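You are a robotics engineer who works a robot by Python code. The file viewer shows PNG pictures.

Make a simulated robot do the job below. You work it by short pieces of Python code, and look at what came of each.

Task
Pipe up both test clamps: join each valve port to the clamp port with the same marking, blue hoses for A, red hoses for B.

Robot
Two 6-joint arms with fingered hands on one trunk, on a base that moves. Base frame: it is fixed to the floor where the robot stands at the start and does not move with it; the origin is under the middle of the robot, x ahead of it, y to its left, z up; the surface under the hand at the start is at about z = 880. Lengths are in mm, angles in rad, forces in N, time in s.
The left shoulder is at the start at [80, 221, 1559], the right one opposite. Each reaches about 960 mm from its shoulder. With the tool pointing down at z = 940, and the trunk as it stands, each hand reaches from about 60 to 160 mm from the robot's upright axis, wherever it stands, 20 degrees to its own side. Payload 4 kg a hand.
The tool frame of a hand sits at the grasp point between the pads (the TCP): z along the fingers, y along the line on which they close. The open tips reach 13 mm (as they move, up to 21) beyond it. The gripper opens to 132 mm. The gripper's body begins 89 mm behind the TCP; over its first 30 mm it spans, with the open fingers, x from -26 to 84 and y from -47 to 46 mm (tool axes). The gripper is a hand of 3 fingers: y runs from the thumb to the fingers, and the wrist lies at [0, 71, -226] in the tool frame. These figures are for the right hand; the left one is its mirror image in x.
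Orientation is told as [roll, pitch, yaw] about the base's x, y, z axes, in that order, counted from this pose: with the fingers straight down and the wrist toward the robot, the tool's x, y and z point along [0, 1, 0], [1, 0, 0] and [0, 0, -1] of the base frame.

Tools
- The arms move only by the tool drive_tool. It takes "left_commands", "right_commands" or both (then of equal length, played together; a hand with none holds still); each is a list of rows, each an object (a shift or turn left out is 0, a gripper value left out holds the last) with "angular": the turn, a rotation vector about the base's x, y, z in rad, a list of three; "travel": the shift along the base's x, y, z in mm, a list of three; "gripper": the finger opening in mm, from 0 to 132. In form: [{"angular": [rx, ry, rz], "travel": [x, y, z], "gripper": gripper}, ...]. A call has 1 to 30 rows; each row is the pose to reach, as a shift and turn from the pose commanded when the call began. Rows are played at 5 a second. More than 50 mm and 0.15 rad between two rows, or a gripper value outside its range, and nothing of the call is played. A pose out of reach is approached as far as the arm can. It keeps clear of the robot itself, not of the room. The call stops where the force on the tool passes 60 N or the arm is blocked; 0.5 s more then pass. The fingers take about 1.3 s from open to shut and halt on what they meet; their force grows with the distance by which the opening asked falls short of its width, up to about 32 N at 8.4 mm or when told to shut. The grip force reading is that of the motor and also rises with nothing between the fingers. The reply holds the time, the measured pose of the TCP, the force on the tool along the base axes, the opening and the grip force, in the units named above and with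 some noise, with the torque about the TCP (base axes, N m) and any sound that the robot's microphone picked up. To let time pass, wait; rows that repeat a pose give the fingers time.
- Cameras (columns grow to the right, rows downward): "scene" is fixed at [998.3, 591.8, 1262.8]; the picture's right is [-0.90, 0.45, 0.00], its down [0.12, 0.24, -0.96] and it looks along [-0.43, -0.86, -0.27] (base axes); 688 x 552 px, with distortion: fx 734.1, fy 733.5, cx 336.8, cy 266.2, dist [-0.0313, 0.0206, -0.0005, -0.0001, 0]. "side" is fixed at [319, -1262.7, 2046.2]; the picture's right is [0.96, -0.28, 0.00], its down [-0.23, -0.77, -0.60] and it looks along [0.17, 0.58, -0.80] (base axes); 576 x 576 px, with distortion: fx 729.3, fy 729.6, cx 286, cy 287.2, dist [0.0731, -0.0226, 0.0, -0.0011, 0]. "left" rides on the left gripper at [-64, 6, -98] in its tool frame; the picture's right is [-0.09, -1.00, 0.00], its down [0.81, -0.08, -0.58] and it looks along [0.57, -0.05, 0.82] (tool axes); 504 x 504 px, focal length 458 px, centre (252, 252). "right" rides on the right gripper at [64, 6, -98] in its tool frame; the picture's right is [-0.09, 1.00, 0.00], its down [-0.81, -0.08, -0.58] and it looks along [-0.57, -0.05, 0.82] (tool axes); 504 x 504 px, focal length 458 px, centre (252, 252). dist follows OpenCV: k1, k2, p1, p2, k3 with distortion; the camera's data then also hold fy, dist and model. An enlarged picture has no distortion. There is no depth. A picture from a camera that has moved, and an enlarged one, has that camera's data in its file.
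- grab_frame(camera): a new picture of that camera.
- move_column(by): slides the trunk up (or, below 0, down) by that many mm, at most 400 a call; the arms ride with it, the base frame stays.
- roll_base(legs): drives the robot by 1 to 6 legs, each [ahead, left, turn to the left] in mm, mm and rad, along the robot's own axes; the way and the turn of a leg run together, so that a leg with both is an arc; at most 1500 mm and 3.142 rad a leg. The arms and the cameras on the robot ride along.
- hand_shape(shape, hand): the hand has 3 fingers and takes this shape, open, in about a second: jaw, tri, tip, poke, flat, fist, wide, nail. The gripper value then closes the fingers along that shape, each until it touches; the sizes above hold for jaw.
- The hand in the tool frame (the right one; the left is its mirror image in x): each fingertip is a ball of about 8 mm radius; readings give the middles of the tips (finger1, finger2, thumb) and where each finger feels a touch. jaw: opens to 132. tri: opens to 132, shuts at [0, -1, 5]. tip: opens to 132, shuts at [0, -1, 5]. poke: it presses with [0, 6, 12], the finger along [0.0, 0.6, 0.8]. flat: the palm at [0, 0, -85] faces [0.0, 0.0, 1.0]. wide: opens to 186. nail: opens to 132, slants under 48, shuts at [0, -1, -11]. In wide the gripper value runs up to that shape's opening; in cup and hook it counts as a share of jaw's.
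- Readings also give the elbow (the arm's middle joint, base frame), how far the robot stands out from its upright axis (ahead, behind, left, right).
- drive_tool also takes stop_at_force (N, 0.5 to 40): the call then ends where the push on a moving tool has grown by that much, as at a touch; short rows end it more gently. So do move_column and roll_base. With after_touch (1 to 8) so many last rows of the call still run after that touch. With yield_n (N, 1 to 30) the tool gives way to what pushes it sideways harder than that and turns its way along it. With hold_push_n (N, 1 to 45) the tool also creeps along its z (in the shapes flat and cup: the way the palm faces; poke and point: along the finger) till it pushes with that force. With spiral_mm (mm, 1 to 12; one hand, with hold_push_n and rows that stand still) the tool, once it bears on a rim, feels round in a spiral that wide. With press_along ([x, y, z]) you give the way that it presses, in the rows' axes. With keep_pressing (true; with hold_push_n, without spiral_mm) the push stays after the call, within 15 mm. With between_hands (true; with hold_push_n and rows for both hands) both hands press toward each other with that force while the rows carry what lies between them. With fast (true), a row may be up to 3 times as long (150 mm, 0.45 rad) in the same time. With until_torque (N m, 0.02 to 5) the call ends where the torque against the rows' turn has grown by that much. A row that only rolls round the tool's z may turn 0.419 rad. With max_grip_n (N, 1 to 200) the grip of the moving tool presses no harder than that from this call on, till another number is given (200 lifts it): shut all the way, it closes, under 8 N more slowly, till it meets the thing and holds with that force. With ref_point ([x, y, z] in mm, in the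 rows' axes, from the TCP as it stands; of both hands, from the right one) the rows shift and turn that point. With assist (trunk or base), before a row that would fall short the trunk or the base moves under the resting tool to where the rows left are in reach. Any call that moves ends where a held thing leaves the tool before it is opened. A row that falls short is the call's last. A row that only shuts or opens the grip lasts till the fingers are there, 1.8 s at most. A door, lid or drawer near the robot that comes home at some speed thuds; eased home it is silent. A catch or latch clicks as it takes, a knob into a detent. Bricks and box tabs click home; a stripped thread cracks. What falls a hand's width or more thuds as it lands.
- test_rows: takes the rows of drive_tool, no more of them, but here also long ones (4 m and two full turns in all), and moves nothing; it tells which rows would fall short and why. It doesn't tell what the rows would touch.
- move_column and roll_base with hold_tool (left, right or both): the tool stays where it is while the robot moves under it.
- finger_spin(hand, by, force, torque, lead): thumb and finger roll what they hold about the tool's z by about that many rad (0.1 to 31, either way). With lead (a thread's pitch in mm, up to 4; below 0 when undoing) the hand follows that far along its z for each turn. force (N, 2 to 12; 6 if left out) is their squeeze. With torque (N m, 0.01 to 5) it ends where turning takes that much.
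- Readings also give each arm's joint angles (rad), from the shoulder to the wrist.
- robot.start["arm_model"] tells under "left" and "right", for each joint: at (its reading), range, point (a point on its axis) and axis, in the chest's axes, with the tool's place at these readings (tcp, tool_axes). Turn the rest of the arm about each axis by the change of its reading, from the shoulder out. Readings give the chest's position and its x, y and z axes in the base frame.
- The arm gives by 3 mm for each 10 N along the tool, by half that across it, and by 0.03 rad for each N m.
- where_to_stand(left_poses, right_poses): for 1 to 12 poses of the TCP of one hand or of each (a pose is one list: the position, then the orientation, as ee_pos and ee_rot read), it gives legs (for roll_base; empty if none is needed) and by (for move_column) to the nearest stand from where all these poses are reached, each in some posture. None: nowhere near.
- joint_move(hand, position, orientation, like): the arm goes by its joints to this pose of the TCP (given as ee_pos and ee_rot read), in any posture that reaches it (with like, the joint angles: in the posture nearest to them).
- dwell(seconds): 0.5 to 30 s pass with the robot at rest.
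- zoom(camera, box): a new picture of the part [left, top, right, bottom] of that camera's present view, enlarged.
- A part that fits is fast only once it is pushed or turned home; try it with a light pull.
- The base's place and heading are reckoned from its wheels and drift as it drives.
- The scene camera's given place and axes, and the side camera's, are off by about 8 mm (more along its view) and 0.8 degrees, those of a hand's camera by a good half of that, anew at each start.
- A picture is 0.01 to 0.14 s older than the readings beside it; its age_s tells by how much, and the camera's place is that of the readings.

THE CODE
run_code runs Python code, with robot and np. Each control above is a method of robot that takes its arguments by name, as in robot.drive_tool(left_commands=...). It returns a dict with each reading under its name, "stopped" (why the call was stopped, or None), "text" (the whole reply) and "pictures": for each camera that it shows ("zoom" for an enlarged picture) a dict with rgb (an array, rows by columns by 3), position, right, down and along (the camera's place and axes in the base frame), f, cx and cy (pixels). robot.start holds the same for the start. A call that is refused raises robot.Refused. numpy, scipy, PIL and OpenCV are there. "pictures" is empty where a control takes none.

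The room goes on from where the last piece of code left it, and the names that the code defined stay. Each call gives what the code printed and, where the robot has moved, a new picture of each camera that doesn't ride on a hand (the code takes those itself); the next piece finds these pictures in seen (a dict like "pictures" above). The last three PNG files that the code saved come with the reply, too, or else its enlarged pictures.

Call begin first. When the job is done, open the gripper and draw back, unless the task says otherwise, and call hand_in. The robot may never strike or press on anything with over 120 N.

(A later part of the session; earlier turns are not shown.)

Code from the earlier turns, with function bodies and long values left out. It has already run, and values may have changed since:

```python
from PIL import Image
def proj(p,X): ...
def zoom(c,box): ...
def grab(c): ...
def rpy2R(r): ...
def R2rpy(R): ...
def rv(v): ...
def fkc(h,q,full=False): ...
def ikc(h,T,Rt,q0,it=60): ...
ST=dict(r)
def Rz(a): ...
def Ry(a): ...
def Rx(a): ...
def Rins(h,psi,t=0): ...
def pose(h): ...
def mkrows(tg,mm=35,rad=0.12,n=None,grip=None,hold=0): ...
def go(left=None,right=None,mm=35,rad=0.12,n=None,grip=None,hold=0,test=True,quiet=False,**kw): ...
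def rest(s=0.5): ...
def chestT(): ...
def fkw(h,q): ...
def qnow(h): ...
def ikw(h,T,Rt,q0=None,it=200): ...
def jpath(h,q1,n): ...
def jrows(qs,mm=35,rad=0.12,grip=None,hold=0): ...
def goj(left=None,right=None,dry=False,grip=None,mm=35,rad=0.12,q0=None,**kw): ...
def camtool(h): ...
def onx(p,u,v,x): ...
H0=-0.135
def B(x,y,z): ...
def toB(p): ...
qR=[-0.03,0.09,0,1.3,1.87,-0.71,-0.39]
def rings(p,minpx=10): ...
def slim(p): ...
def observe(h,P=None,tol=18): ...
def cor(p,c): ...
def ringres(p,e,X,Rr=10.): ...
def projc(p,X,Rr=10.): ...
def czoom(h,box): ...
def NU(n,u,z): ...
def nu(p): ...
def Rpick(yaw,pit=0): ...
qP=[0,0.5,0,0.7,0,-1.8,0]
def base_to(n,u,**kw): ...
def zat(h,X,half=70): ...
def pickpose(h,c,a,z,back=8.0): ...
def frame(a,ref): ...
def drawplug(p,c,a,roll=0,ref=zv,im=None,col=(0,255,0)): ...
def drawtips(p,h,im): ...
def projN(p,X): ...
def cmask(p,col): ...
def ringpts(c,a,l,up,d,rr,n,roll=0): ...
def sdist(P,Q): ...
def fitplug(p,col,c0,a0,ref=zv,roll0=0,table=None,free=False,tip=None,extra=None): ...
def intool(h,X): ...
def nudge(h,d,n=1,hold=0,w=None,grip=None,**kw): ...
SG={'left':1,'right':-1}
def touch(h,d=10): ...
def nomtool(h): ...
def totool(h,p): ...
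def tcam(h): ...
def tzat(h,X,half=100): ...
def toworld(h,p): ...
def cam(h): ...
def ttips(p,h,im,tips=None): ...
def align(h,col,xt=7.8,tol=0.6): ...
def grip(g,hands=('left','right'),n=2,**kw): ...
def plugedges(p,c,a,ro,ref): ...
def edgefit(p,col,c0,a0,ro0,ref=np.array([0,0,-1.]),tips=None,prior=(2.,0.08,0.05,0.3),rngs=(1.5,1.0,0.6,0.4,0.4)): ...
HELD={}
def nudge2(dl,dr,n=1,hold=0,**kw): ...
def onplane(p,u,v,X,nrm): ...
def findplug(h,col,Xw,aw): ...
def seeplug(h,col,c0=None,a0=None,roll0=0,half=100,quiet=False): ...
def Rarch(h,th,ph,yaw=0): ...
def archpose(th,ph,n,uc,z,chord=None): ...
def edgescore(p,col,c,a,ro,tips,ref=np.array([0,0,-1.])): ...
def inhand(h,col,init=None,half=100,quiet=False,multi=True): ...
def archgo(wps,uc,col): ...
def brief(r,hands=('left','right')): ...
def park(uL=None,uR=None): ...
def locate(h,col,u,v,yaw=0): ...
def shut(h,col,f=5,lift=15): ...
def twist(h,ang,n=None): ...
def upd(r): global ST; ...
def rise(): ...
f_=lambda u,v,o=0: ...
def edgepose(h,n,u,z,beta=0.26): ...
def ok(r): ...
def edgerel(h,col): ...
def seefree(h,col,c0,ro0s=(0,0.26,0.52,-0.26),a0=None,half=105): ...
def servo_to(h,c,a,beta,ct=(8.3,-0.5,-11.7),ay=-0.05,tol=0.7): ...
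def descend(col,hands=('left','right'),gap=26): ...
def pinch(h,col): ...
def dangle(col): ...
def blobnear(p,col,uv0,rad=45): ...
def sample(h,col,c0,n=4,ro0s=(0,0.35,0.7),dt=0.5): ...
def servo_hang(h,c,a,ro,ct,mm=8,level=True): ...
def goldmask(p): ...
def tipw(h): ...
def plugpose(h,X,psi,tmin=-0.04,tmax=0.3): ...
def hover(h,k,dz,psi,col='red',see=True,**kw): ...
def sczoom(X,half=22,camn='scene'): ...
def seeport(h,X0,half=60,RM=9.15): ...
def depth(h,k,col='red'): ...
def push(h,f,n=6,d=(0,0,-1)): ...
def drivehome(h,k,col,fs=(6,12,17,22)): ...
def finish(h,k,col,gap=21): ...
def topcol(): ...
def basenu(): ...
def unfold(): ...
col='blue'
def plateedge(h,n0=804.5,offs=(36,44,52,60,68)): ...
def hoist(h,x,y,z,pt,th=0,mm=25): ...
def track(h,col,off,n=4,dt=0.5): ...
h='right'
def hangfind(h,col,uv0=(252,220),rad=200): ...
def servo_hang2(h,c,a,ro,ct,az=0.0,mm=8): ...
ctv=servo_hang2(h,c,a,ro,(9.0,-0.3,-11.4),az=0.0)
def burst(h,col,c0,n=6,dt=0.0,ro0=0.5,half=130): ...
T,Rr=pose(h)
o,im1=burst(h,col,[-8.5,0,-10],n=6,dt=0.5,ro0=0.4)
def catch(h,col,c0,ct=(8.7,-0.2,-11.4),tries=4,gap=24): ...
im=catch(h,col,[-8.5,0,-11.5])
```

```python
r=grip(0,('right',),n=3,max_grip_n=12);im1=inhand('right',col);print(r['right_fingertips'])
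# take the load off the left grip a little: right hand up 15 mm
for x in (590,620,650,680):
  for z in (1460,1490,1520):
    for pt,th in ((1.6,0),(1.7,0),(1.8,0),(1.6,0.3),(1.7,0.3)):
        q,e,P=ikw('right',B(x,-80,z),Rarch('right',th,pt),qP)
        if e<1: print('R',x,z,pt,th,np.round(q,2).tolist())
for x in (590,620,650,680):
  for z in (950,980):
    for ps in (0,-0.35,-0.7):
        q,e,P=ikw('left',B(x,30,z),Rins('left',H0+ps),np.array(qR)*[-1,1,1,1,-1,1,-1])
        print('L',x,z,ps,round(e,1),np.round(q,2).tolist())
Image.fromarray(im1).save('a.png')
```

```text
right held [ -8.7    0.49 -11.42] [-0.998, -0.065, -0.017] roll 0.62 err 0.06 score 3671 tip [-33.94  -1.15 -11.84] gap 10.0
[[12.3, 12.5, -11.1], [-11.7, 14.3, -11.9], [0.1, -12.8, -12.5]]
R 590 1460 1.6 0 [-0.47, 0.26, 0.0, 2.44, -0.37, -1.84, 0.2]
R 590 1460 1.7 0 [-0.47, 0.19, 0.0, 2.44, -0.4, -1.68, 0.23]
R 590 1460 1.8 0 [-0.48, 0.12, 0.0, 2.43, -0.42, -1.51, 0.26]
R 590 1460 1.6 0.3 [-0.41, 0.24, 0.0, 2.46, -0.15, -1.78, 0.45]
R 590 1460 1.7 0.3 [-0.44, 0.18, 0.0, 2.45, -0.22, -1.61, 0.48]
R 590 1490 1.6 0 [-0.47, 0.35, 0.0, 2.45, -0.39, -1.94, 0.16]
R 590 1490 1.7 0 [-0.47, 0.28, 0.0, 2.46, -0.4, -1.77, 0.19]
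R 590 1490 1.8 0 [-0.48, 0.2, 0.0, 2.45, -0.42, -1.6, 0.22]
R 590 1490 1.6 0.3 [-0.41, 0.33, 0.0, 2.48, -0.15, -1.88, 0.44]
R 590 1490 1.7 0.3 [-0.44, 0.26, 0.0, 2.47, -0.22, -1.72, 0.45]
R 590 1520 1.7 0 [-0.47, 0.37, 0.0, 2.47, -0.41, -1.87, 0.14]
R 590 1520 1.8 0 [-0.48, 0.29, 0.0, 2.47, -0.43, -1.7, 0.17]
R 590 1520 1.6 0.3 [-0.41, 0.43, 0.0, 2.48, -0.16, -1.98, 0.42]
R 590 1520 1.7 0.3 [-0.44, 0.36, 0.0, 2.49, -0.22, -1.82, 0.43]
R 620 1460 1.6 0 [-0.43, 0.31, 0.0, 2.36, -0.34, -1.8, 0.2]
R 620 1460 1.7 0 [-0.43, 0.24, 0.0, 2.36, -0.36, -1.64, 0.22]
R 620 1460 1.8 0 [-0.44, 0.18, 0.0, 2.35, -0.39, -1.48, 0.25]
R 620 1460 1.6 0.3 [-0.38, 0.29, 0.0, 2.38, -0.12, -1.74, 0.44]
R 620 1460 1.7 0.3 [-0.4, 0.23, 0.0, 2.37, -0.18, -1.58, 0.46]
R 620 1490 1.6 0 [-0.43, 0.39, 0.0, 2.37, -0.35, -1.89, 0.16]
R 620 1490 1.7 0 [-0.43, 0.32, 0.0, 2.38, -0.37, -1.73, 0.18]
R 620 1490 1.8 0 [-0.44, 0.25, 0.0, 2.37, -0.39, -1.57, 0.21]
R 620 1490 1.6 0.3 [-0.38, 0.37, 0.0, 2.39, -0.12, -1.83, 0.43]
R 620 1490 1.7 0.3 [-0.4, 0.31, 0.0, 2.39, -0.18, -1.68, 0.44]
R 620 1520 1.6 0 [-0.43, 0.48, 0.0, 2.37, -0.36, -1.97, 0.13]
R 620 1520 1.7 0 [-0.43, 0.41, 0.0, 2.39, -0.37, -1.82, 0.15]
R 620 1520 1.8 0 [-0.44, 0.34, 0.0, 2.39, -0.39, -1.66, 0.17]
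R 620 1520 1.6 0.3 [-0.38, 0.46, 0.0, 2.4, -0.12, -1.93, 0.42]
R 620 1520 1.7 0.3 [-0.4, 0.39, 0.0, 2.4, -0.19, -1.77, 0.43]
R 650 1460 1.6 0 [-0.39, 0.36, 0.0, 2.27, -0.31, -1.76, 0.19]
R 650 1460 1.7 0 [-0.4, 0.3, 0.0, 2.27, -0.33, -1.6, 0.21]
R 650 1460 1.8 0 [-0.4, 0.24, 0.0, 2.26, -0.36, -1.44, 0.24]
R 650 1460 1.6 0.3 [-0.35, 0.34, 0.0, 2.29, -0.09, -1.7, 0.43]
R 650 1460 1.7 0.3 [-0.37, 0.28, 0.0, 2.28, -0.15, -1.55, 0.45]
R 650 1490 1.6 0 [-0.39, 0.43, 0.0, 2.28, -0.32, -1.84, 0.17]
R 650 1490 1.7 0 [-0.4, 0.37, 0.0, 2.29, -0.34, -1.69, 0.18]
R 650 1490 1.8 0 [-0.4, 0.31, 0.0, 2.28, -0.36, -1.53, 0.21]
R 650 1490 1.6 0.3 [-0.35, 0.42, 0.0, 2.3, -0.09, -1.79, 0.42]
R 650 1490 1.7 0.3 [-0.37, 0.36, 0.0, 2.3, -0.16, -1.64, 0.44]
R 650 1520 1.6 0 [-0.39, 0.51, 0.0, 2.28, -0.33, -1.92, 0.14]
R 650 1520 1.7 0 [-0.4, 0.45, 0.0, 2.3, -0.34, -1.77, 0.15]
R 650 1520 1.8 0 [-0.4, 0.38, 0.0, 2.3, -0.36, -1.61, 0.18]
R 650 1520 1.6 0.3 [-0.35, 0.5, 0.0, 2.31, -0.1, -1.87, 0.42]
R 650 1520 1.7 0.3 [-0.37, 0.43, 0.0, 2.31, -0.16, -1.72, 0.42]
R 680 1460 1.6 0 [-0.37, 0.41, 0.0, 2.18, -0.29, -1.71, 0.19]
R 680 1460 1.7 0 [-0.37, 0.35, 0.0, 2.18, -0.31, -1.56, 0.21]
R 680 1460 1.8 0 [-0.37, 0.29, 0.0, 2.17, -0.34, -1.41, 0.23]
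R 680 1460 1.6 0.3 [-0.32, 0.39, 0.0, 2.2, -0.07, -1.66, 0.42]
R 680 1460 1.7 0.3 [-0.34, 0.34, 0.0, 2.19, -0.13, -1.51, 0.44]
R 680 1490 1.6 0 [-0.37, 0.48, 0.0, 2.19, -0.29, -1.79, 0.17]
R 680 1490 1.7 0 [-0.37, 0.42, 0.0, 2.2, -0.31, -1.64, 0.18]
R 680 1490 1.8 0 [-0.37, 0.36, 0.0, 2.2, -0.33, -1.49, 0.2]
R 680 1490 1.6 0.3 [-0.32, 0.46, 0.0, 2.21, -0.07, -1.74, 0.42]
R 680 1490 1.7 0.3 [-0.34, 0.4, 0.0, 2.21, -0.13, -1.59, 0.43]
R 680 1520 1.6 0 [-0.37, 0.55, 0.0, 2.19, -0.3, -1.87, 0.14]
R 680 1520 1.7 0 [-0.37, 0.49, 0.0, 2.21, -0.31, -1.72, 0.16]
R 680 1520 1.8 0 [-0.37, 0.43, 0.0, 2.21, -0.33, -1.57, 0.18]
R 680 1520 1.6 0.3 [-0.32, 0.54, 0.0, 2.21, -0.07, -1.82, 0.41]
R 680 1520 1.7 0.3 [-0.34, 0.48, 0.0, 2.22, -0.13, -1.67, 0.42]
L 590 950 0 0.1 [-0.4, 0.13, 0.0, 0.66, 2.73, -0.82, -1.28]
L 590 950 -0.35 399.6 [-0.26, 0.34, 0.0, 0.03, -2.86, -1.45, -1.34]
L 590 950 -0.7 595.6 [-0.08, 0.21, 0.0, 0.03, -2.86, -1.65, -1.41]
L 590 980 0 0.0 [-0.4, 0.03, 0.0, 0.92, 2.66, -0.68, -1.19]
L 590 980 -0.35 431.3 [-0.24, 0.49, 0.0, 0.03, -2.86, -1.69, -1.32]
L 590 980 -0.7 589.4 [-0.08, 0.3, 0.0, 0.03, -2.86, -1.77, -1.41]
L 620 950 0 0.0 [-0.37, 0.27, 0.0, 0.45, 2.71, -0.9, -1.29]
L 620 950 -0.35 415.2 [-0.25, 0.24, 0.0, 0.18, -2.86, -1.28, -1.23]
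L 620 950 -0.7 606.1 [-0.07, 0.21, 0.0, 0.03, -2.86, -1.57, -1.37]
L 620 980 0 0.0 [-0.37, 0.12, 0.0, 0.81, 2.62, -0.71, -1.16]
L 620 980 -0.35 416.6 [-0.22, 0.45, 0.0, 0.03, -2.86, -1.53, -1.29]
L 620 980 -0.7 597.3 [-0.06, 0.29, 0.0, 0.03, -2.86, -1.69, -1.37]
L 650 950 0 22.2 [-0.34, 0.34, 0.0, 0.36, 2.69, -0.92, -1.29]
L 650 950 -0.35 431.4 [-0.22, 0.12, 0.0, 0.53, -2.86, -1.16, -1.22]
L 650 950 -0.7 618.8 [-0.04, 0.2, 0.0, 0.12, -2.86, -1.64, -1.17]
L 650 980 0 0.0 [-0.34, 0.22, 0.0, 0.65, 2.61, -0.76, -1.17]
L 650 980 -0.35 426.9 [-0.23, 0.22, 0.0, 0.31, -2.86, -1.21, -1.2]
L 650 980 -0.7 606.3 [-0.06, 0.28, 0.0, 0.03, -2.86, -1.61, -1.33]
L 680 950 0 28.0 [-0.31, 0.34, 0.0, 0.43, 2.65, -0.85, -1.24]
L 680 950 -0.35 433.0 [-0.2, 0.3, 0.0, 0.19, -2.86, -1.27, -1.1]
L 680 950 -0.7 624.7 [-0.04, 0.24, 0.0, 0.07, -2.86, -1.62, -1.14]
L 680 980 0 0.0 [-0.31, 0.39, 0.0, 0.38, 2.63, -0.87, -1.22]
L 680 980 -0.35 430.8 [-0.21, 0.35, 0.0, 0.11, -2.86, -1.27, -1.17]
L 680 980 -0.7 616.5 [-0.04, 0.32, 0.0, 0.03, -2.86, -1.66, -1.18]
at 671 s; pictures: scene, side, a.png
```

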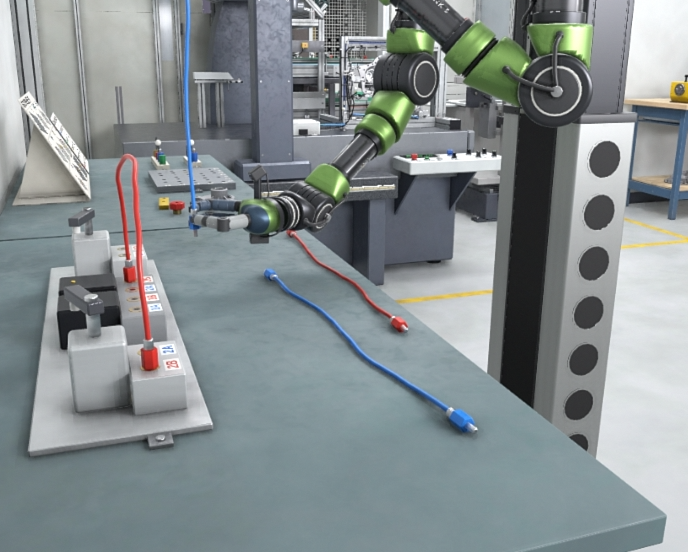

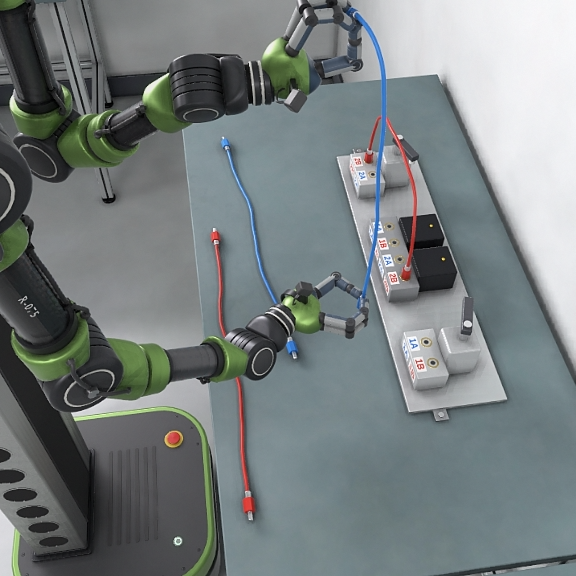

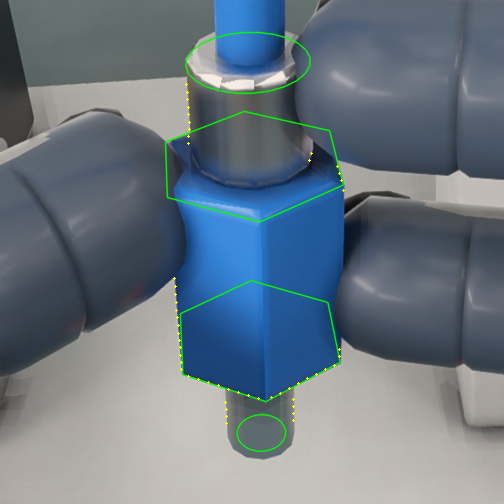

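```python
ok(goj(left=(B(550,160,1410),Rarch('left',0.15,2.0)),right=(B(560,-90,1070),Rins('right',H0+0.35)),mm=25,rad=0.08))
im1=inhand('left',col,multi=False);im2=inhand('right',col,multi=False)
ok(goj(left=(B(560,190,1290),Rarch('left',0.7,1.7)),right=(B(570,-130,1200),Rarch('right',1.15,1.57)),mm=25,rad=0.08))
im3=inhand('left',col,multi=False);im4=inhand('right',col,multi=False)
Image.fromarray(np.vstack([np.hstack([im1,im2]),np.hstack([im3,im4])])).save('a.png')
```

```text
t=673 stopped=None
 left nu [ 736.48 -281.44 1408.6 ] F(nu) [0.54 0.48 0.6 ] gap 5.3 gf 11.8
 right nu [ 746.43 -532.28 1070.7 ] F(nu) [-0.39  0.65 -0.9 ] gap 9.9 gf 12.1
left held [ 12.92   1.01 -11.55] [0.834, -0.166, -0.526] roll -0.84 err 0.11 score 3371 tip [ 34.03  -3.19 -24.85] gap 5.3
right held [ -8.51   0.41 -11.47] [-0.997, -0.07, -0.035] roll 0.62 err 0.05 score 3619 tip [-33.74  -1.35 -12.36] gap 9.9
t=676 stopped=None
 left nu [ 747.03 -250.64 1292.6 ] F(nu) [ 0.52 -0.13  0.4 ] gap 5.4 gf 12.0
 right nu [ 759.6  -572.78 1200.2 ] F(nu) [ 0.14 -0.28 -0.7 ] gap 9.9 gf 12.1
left held [ 12.18   0.76 -12.53] [0.824, -0.177, -0.538] roll -0.80 err 0.07 score 3682 tip [ 33.04  -3.71 -26.14] gap 5.4
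right held [ -8.6    0.04 -11.51] [-0.996, -0.07, -0.059] roll 0.60 err 0.06 score 3363 tip [-33.8   -1.73 -12.99] gap 9.9
at 676 s; pictures: scene, side, a.png
```

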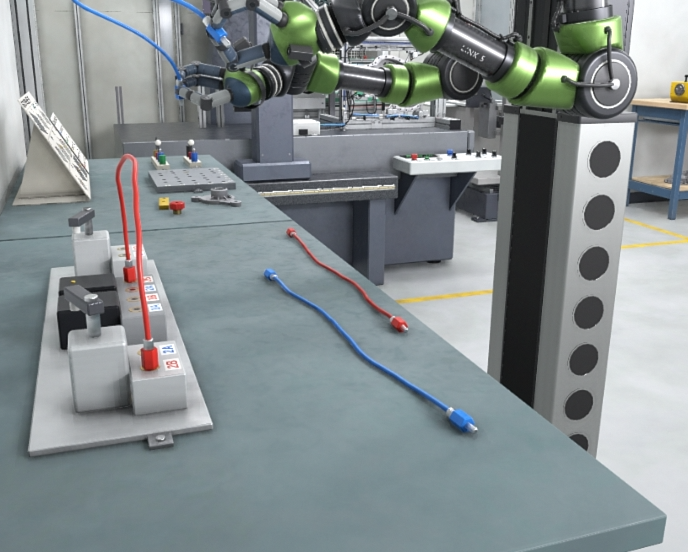

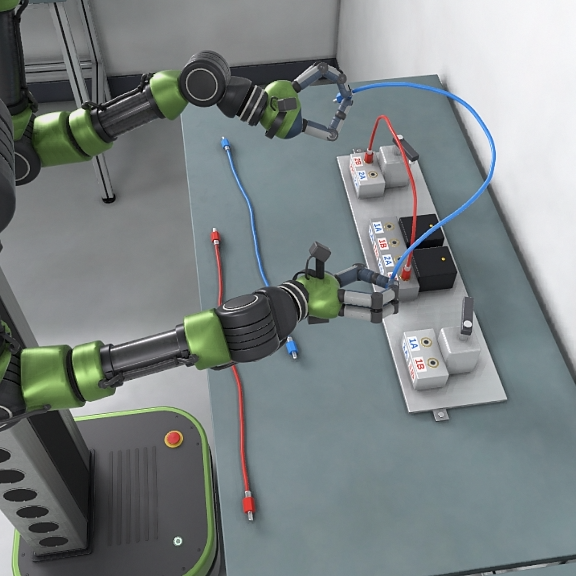

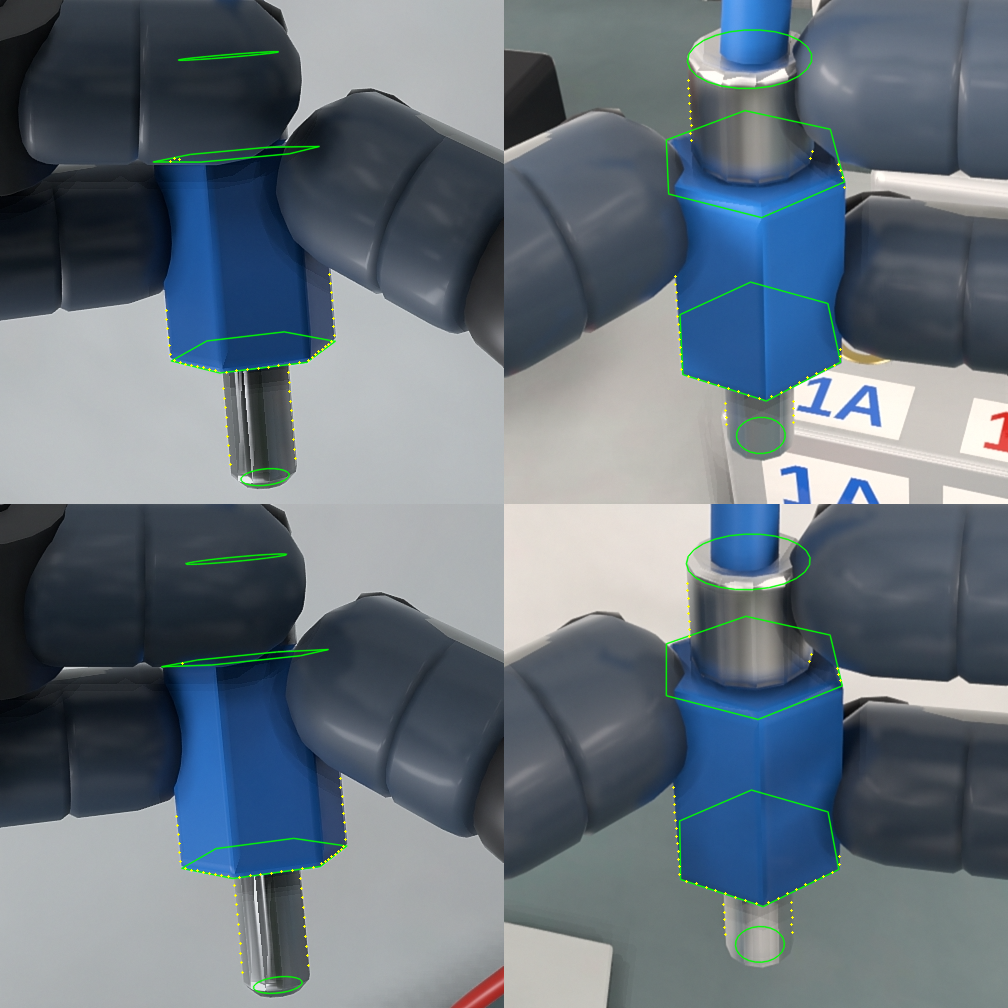

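```python
ok(goj(left=(B(545,180,1130),Rarch('left',1.4,1.7)),right=(B(590,-120,1440),Rarch('right',0.4,1.68)),mm=30,rad=0.1))
im1=inhand('left',col,multi=False);im2=inhand('right',col,multi=False)
ok(goj(left=(B(550,50,1000),Rins('left',H0-0.3)),right=(B(585,-80,1500),Rarch('right',0.05,1.68)),mm=25,rad=0.08))
im3=inhand('left',col,multi=False);im4=inhand('right',col,multi=False)
Image.fromarray(np.vstack([np.hstack([im1,im2]),np.hstack([im3,im4])])).save('a.png')
```

```text
t=680 stopped=None
 left nu [ 733.85 -260.6  1128.5 ] F(nu) [ 0.13  0.52 -0.5 ] gap 5.3 gf 12.3
 right nu [ 776.81 -556.82 1439.6 ] F(nu) [-0.07 -0.21  0.2 ] gap 9.9 gf 12.0
left held [ 12.07   0.1  -12.38] [0.809, -0.204, -0.551] roll -0.75 err 0.06 score 3668 tip [ 32.54  -5.07 -26.31] gap 5.3
right held [ -8.58   0.37 -11.53] [-0.996, -0.06, -0.07] roll 0.64 err 0.06 score 3626 tip [-33.77  -1.15 -13.3 ] gap 9.9
t=684 stopped=None
 left nu [ 737.54 -391.8  1001.1 ] F(nu) [-1.1   0.66  0.  ] gap 6.0 gf 11.7
 right nu [ 775.06 -521.63 1499.3 ] F(nu) [-0.26 -0.34 -0.7 ] gap 9.9 gf 11.7
left held [ 12.06   0.35 -12.54] [0.821, -0.208, -0.532] roll -0.75 err 0.06 score 3377 tip [ 32.82  -4.92 -26.  ] gap 6.0
right held [ -8.74   0.59 -11.34] [-0.995, -0.043, -0.087] roll 0.66 err 0.07 score 3726 tip [-33.92  -0.51 -13.54] gap 9.9
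at 683 s; pictures: scene, side, a.png
```

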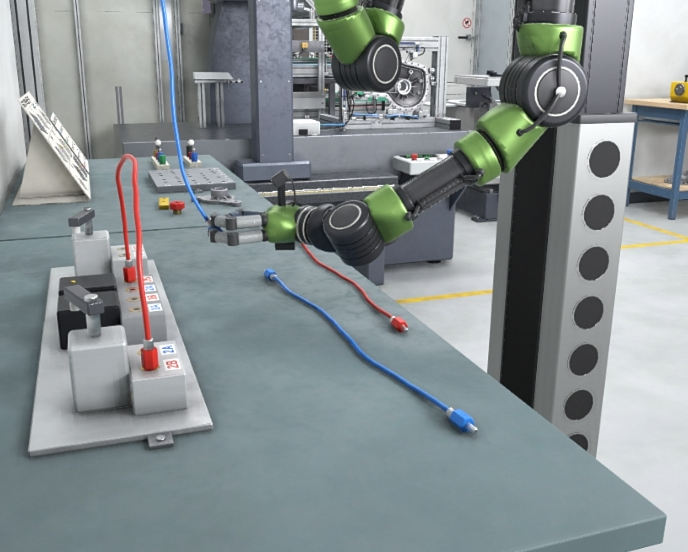

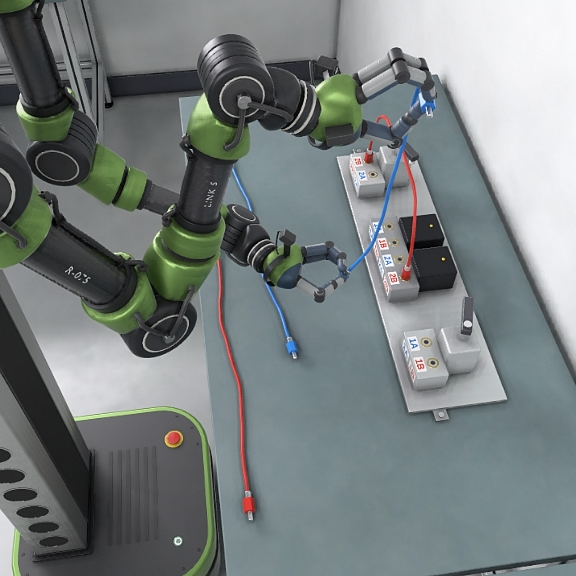

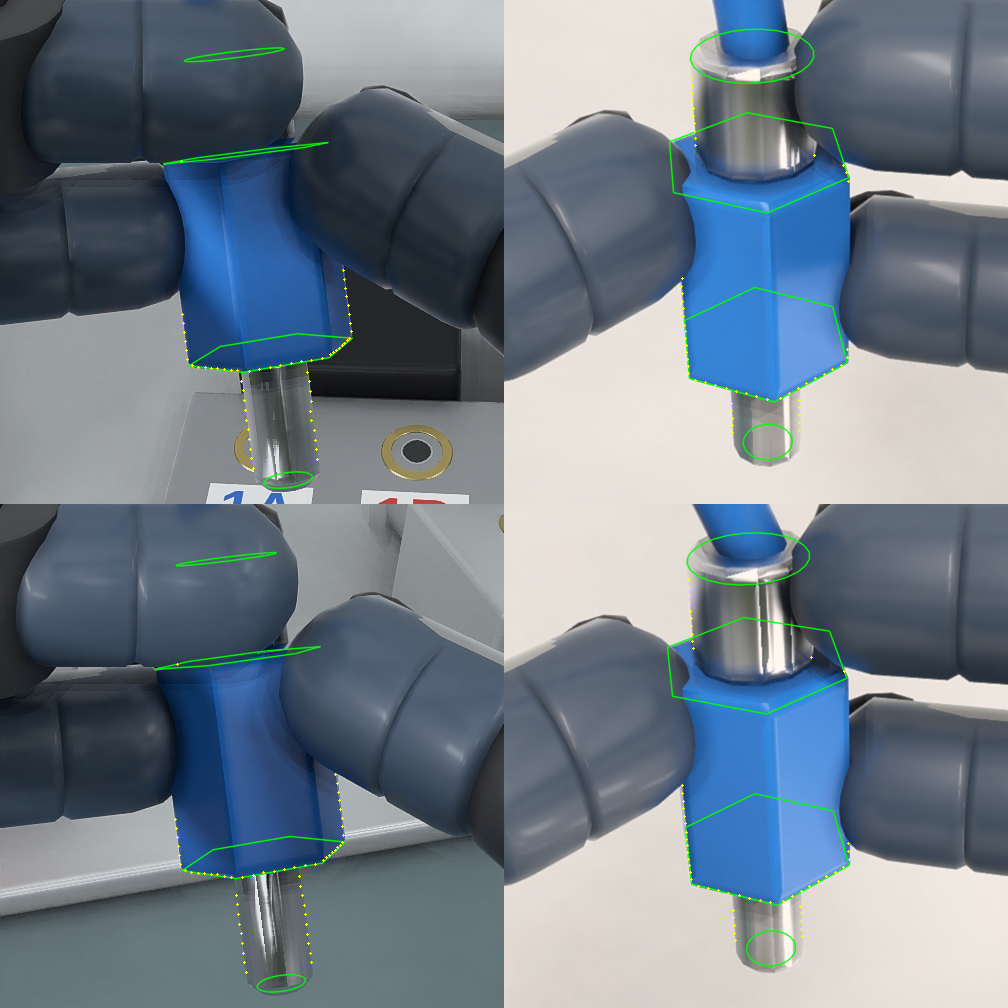

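```python
ok(goj(left=(NU(764,-424,990),Rins('left',H0-0.3)),right=(B(560,-80,1505),Rarch('right',0.0,1.95)),mm=15,rad=0.08))
im1=inhand('right',col,multi=False)
grip(22,('left',),n=3);grip(40,('left',),n=3);HELD.pop('left',None)
rest(1.0)
h='left';c0=hangfind(h,col)
im2=inhand('right',col,multi=False)
Image.fromarray(np.hstack([im1,cam('left')['rgb']])).save('a.png')
```

```text
t=685 stopped=None
 left nu [ 763.67 -422.16  990.8 ] F(nu) [-0.16 -0.32  0.4 ] gap 6.0 gf 12.3
 right nu [ 749.42 -523.09 1504.4 ] F(nu) [-0.61 -0.69 -0.8 ] gap 9.9 gf 12.3
right held [ -8.74   0.63 -11.2 ] [-0.995, -0.034, -0.091] roll 0.66 err 0.07 score 3556 tip [-33.92  -0.23 -13.51] gap 9.9
blob 166 129 14.0 tool [ 34.86  46.33 164.65]
right held [ -8.63   0.57 -11.26] [-0.994, -0.039, -0.105] roll 0.69 err 0.06 score 3593 tip [-33.77  -0.42 -13.92] gap 9.9
at 690 s; pictures: scene, side, a.png
```

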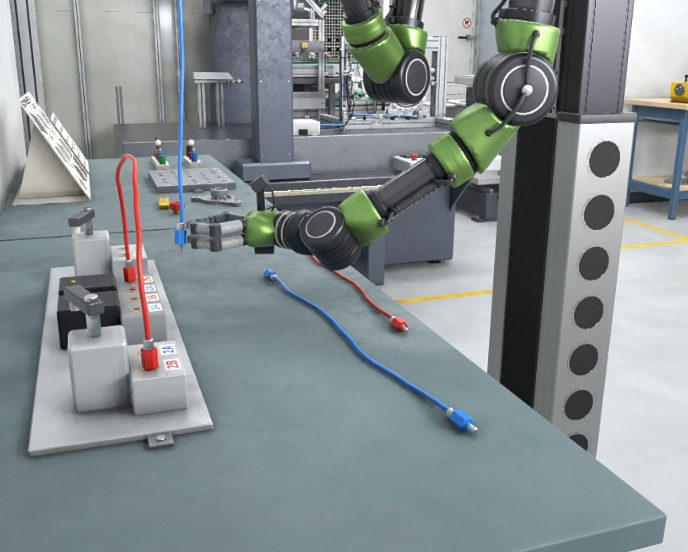

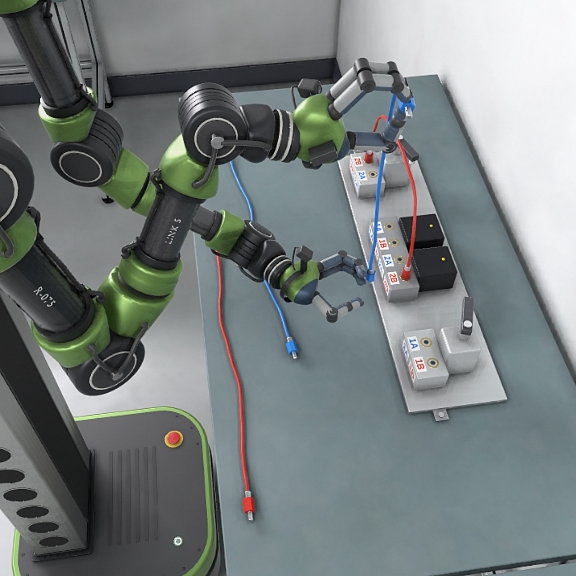

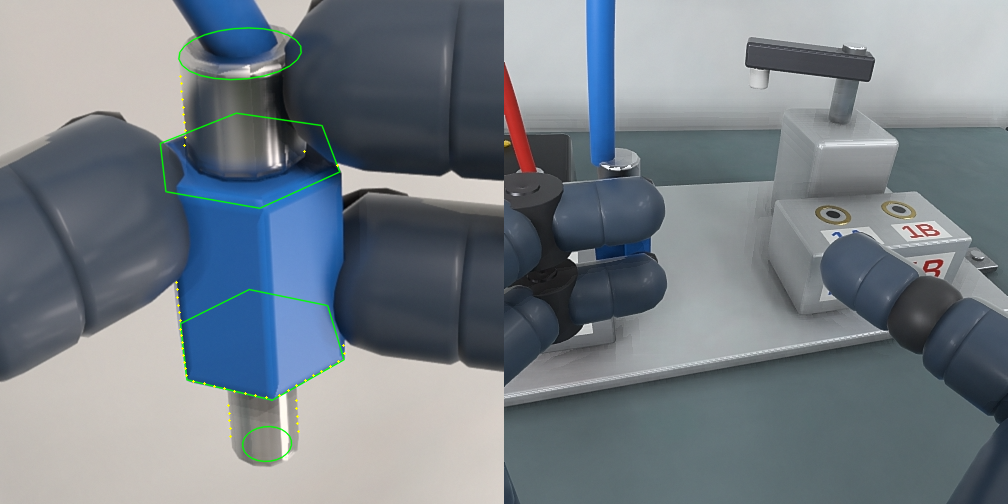

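```python
T,Rr=pose('left');ok(go(left=(T+Rr@np.array([0,22,-15.]),None),mm=15,quiet=True,grip=46),)
ok(goj(right=(B(555,-80,1510),Rarch('right',0.0,2.1)),mm=5,rad=0.03))
ims=[]
for i in range(3):
    rest(1.0);im2=inhand('right',col,multi=False);c0=hangfind('left',col);ims.append(cam('left')['rgb'])
Image.fromarray(np.hstack([ims[-2],ims[-1]])).save('a.png')
```

```text
t=696 stopped=None
 right nu [ 740.82 -519.22 1510.9 ] F(nu) [-0.41  0.05 -1.  ] gap 9.9 gf 12.1
right held [ -8.58   0.58 -11.27] [-0.993, -0.038, -0.109] roll 0.69 err 0.06 score 3455 tip [-33.71  -0.37 -14.02] gap 9.9
blob 253 252 31.362795 tool [ 1.95 -3.58 -6.63]
right held [ -8.62   0.58 -11.21] [-0.993, -0.037, -0.113] roll 0.69 err 0.06 score 3420 tip [-33.74  -0.36 -14.08] gap 9.9
blob 235 245 31.181396 tool [ 1.24  1.43 -4.88]
right held [ -8.65   0.58 -11.19] [-0.993, -0.037, -0.114] roll 0.69 err 0.06 score 3543 tip [-33.77  -0.35 -14.06] gap 9.9
blob 242 247 31.1969 tool [ 1.49 -0.52 -5.27]
at 700 s; pictures: scene, side, a.png
```

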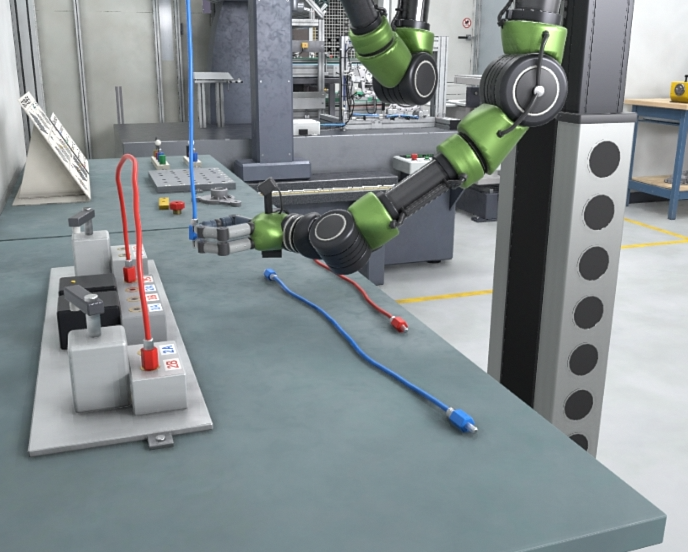

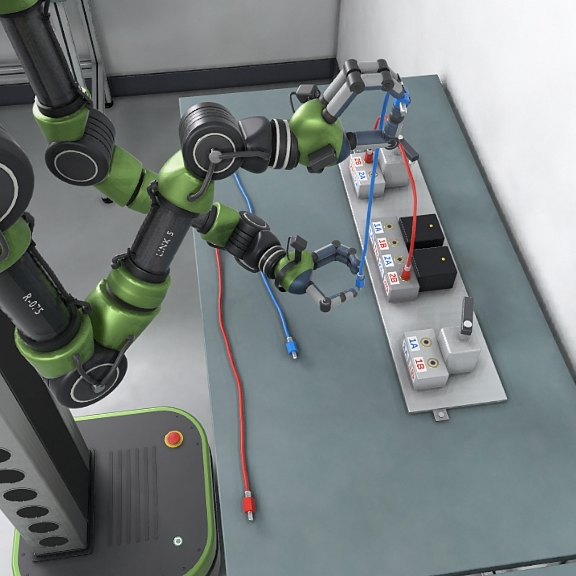

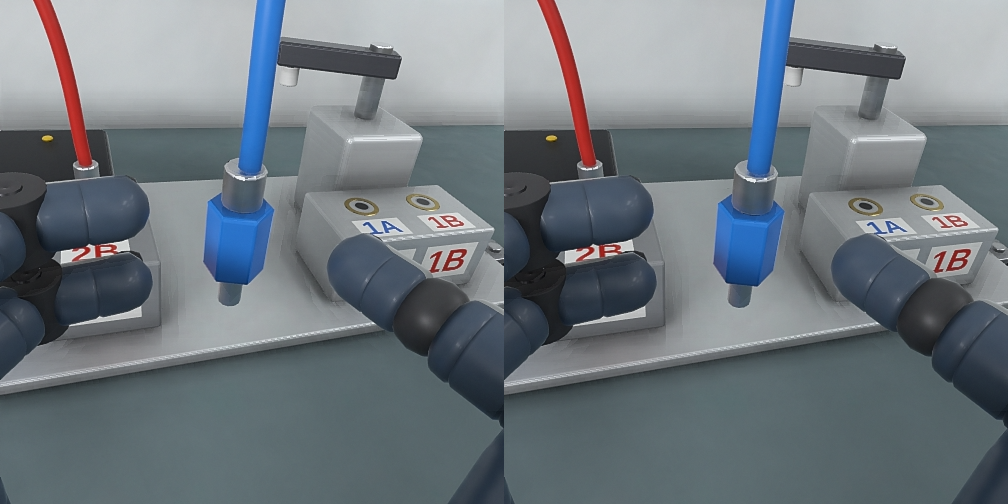

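```python
h='left'
c,a,ro,im1,sd=sample(h,col,[4,0,-2],n=2,ro0s=(0.2,0.52,0.8));print(c,a,ro,sd)
ctv=servo_hang2(h,c,a,ro,(9.0,-0.3,-11.4),az=0.02)
im=catch(h,col,ctv,ct=(9.0,-0.2,-11.5),tries=5);Image.fromarray(im).save('a.png')
im2=inhand('right',col,multi=False)
```

```text
left free plug tool [ 2.9  -1.77  0.88] [0.995, 0.011, 0.1] roll -0.03 err 0.05 score 4798 | nu [ 757.61 -398.05  986.11] [0.094, -0.026, -0.995]
left free plug tool [ 2.89 -1.31  1.03] [0.995, 0.012, 0.101] roll -0.03 err 0.05 score 4793 | nu [ 757.89 -397.66  986.12] [0.094, -0.025, -0.995]
[ 2.89 -1.54  0.96] [0.99 0.01 0.1 ] -0.028273489161323693 [0.01 0.23 0.08]
a after [ 1.   -0.04  0.01]
Traceback (most recent call last):
  File "code128", line 3, in <module>
    ctv=servo_hang2(h,c,a,ro,(9.0,-0.3,-11.4),az=0.02)
  File "code114", line 9, in servo_hang2
    ok(go(**{h:(T1,R2)},mm=mm,rad=0.06,hold=1,quiet=True));return ctv
       ~~^^^^^^^^^^^^^^^^^^^^^^^^^^^^^^^^^^^^^^^^^^^^^^^^
  File "code7", line 30, in go
    if 'would fall short' in t: raise RuntimeError(t)
                                ^^^^^^^^^^^^^^^^^^^^^
RuntimeError: left hand would fall short: row 8, 9, 10 (row 8: joint 4 at its end (1 is at the shoulder); short by 1.0 mm and 0.07 rad; another posture of the arm reaches the last pose; with assist the robot looks for a place from which the rows are in reach)
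left fingertips at the last pose, as now bent (base frame): [[693.0, -466.0, 1007.0], [696.0, -466.0, 983.0], [697.0, -529.0, 995.0]]
at 702 s; pictures: scene, side, 1250_zoom.png, 1252_zoom.png
```

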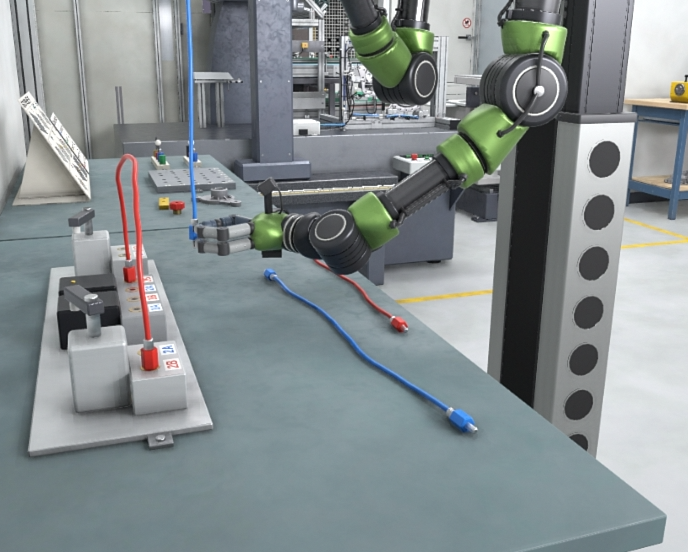

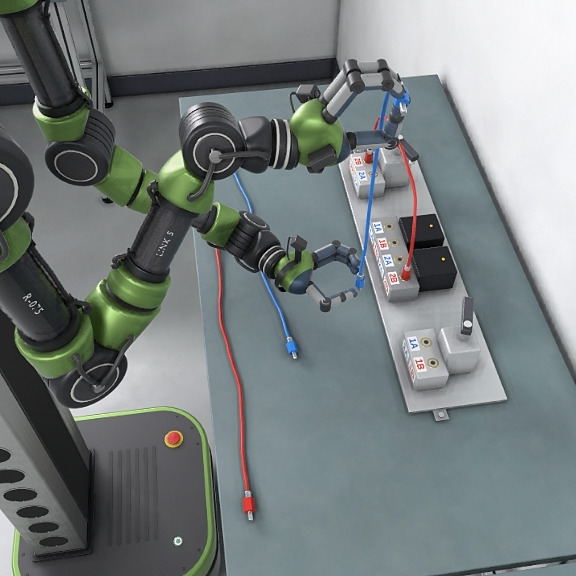

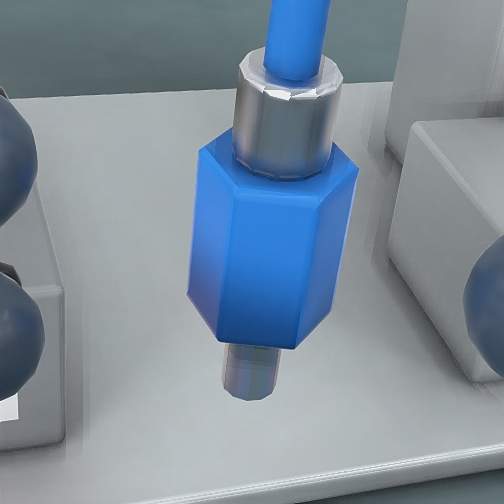

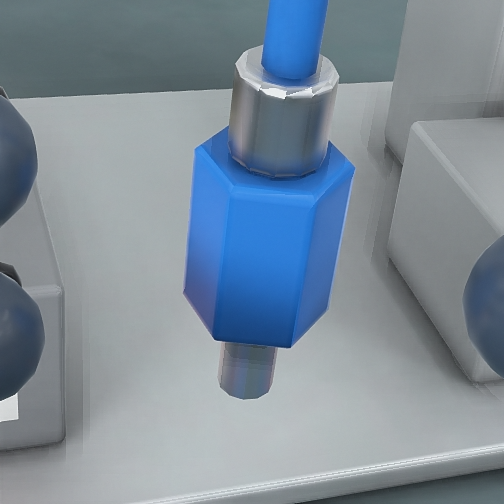

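```python
T,Rr=pose(h);cw=T+Rr@c;aw=Rr@a/np.linalg.norm(a)
R1=rv(np.array([0,0,-1.])*(np.pi/6-ro))@Rr
at=R1.T@aw;R2=R1@rv(np.array([0,1.,0])*(at[2]-0.04)*-SG[h]);print(R2.T@aw)
ctv=np.array([9.0,-0.3,-11.2])
ok(go(left=(cw-R2@ctv,R2),mm=8,rad=0.07,hold=1,quiet=True))
im=catch(h,col,ctv,ct=(9.0,-0.2,-11.2),tries=5);Image.fromarray(im).save('a.png')
im2=inhand('right',col,multi=False)
```

```text
[1.   0.06 0.04]
left free plug tool [  7.05   3.89 -10.98] [0.997, 0.051, 0.059] roll 0.52 err 0.06 score 4502 | nu [ 759.35 -395.76  988.1 ] [0.101, -0.044, -0.994]
left free plug tool [ 10.46  -4.05 -11.87] [0.999, 0.025, 0.039] roll 0.51 err 0.05 score 4865 | nu [ 756.39 -398.86  986.11] [0.065, -0.045, -0.997]
left free plug tool [  8.31   2.19 -11.81] [0.998, 0.037, 0.053] roll 0.52 err 0.06 score 4518 | nu [ 757.71 -395.21  987.69] [0.087, -0.05, -0.995]
[[-11.8, 13.3, -11.9], [12.6, 13.4, -11.1], [0.4, -15.3, -11.4]] 11.1 5.3
left held [  9.31  -0.16 -12.14] [0.998, -0.037, 0.044] roll 0.45 err 0.07 score 4102 tip [ 34.57  -1.1  -11.03] gap 11.1
right held [ -8.68   0.61 -11.14] [-0.993, -0.034, -0.117] roll 0.69 err 0.06 score 3421 tip [-33.8   -0.26 -14.09] gap 9.9
at 714 s; pictures: scene, side, a.png
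```

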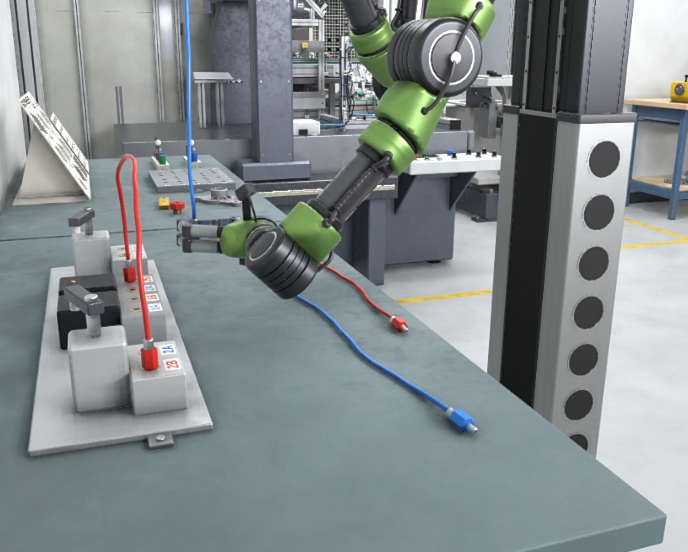

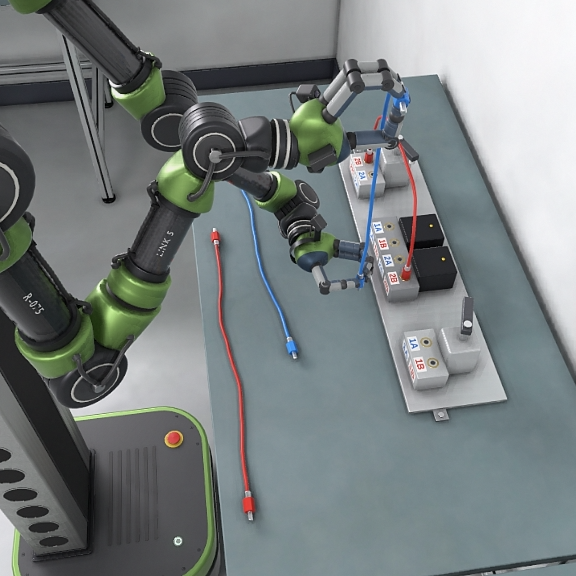

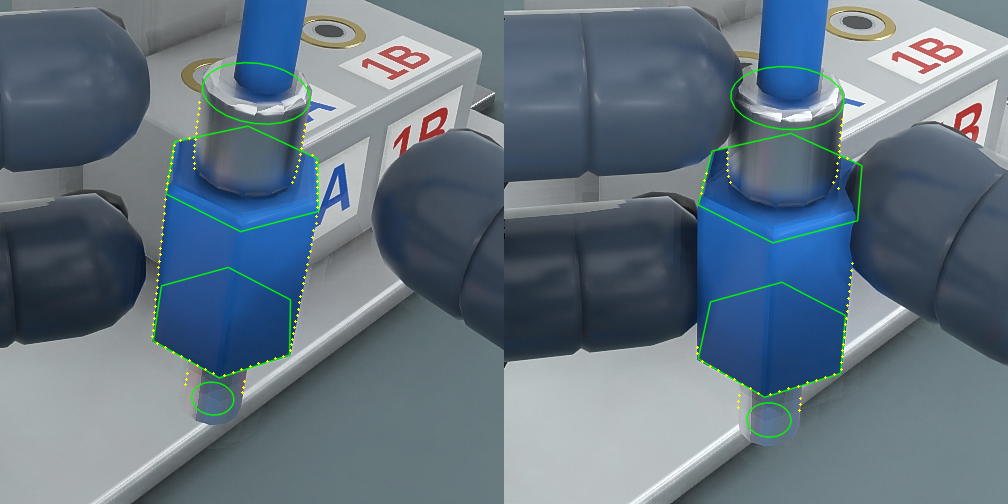

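```python
grip(0,('left',),n=2,max_grip_n=12)
def both():
    return np.hstack([inhand('left',col,multi=False),inhand('right',col,multi=False)])
ok(goj(left=(B(555,100,1030),Rins('left',H0-0.45)),right=(B(555,-130,1430),Rarch('right',0.25,1.9)),mm=30,rad=0.1));im1=both()
ok(goj(left=(B(555,160,1060),Rins('left',H0-0.1)),right=(B(555,-190,1270),Rarch('right',0.8,1.7)),mm=30,rad=0.1));im2=both()
Image.fromarray(np.vstack([im1,im2])).save('a.png')
```

```text
t=720 stopped=None
 left nu [ 745.01 -342.04 1030.5 ] F(nu) [-0.44  0.24  0.5 ] gap 10.5 gf 12.0
 right nu [ 742.45 -572.08 1430.7 ] F(nu) [-0.45  0.34 -0.7 ] gap 9.9 gf 12.1
left held [  8.94  -0.13 -13.08] [0.999, -0.044, 0.026] roll 0.48 err 0.07 score 3746 tip [ 34.21  -1.24 -12.42] gap 10.5
right held [ -9.     0.67 -10.95] [-0.993, -0.04, -0.108] roll 0.65 err 0.12 score 3547 tip [-34.13  -0.35 -13.69] gap 9.9
t=723 stopped=None
 left nu [ 741.37 -279.56 1059.  ] F(nu) [ 0.15 -1.09 -0.1 ] gap 10.5 gf 12.2
 right nu [ 744.95 -632.09 1269.6 ] F(nu) [-0.32 -0.65 -0.3 ] gap 9.9 gf 11.4
left held [  8.84  -0.14 -13.18] [0.999, -0.041, 0.007] roll 0.48 err 0.07 score 3567 tip [ 34.12  -1.16 -13.  ] gap 10.5
right held [ -8.76   0.62 -11.19] [-0.993, -0.042, -0.113] roll 0.66 err 0.09 score 3498 tip [-33.87  -0.45 -14.04] gap 9.9
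at 723 s; pictures: scene, side, a.png
```

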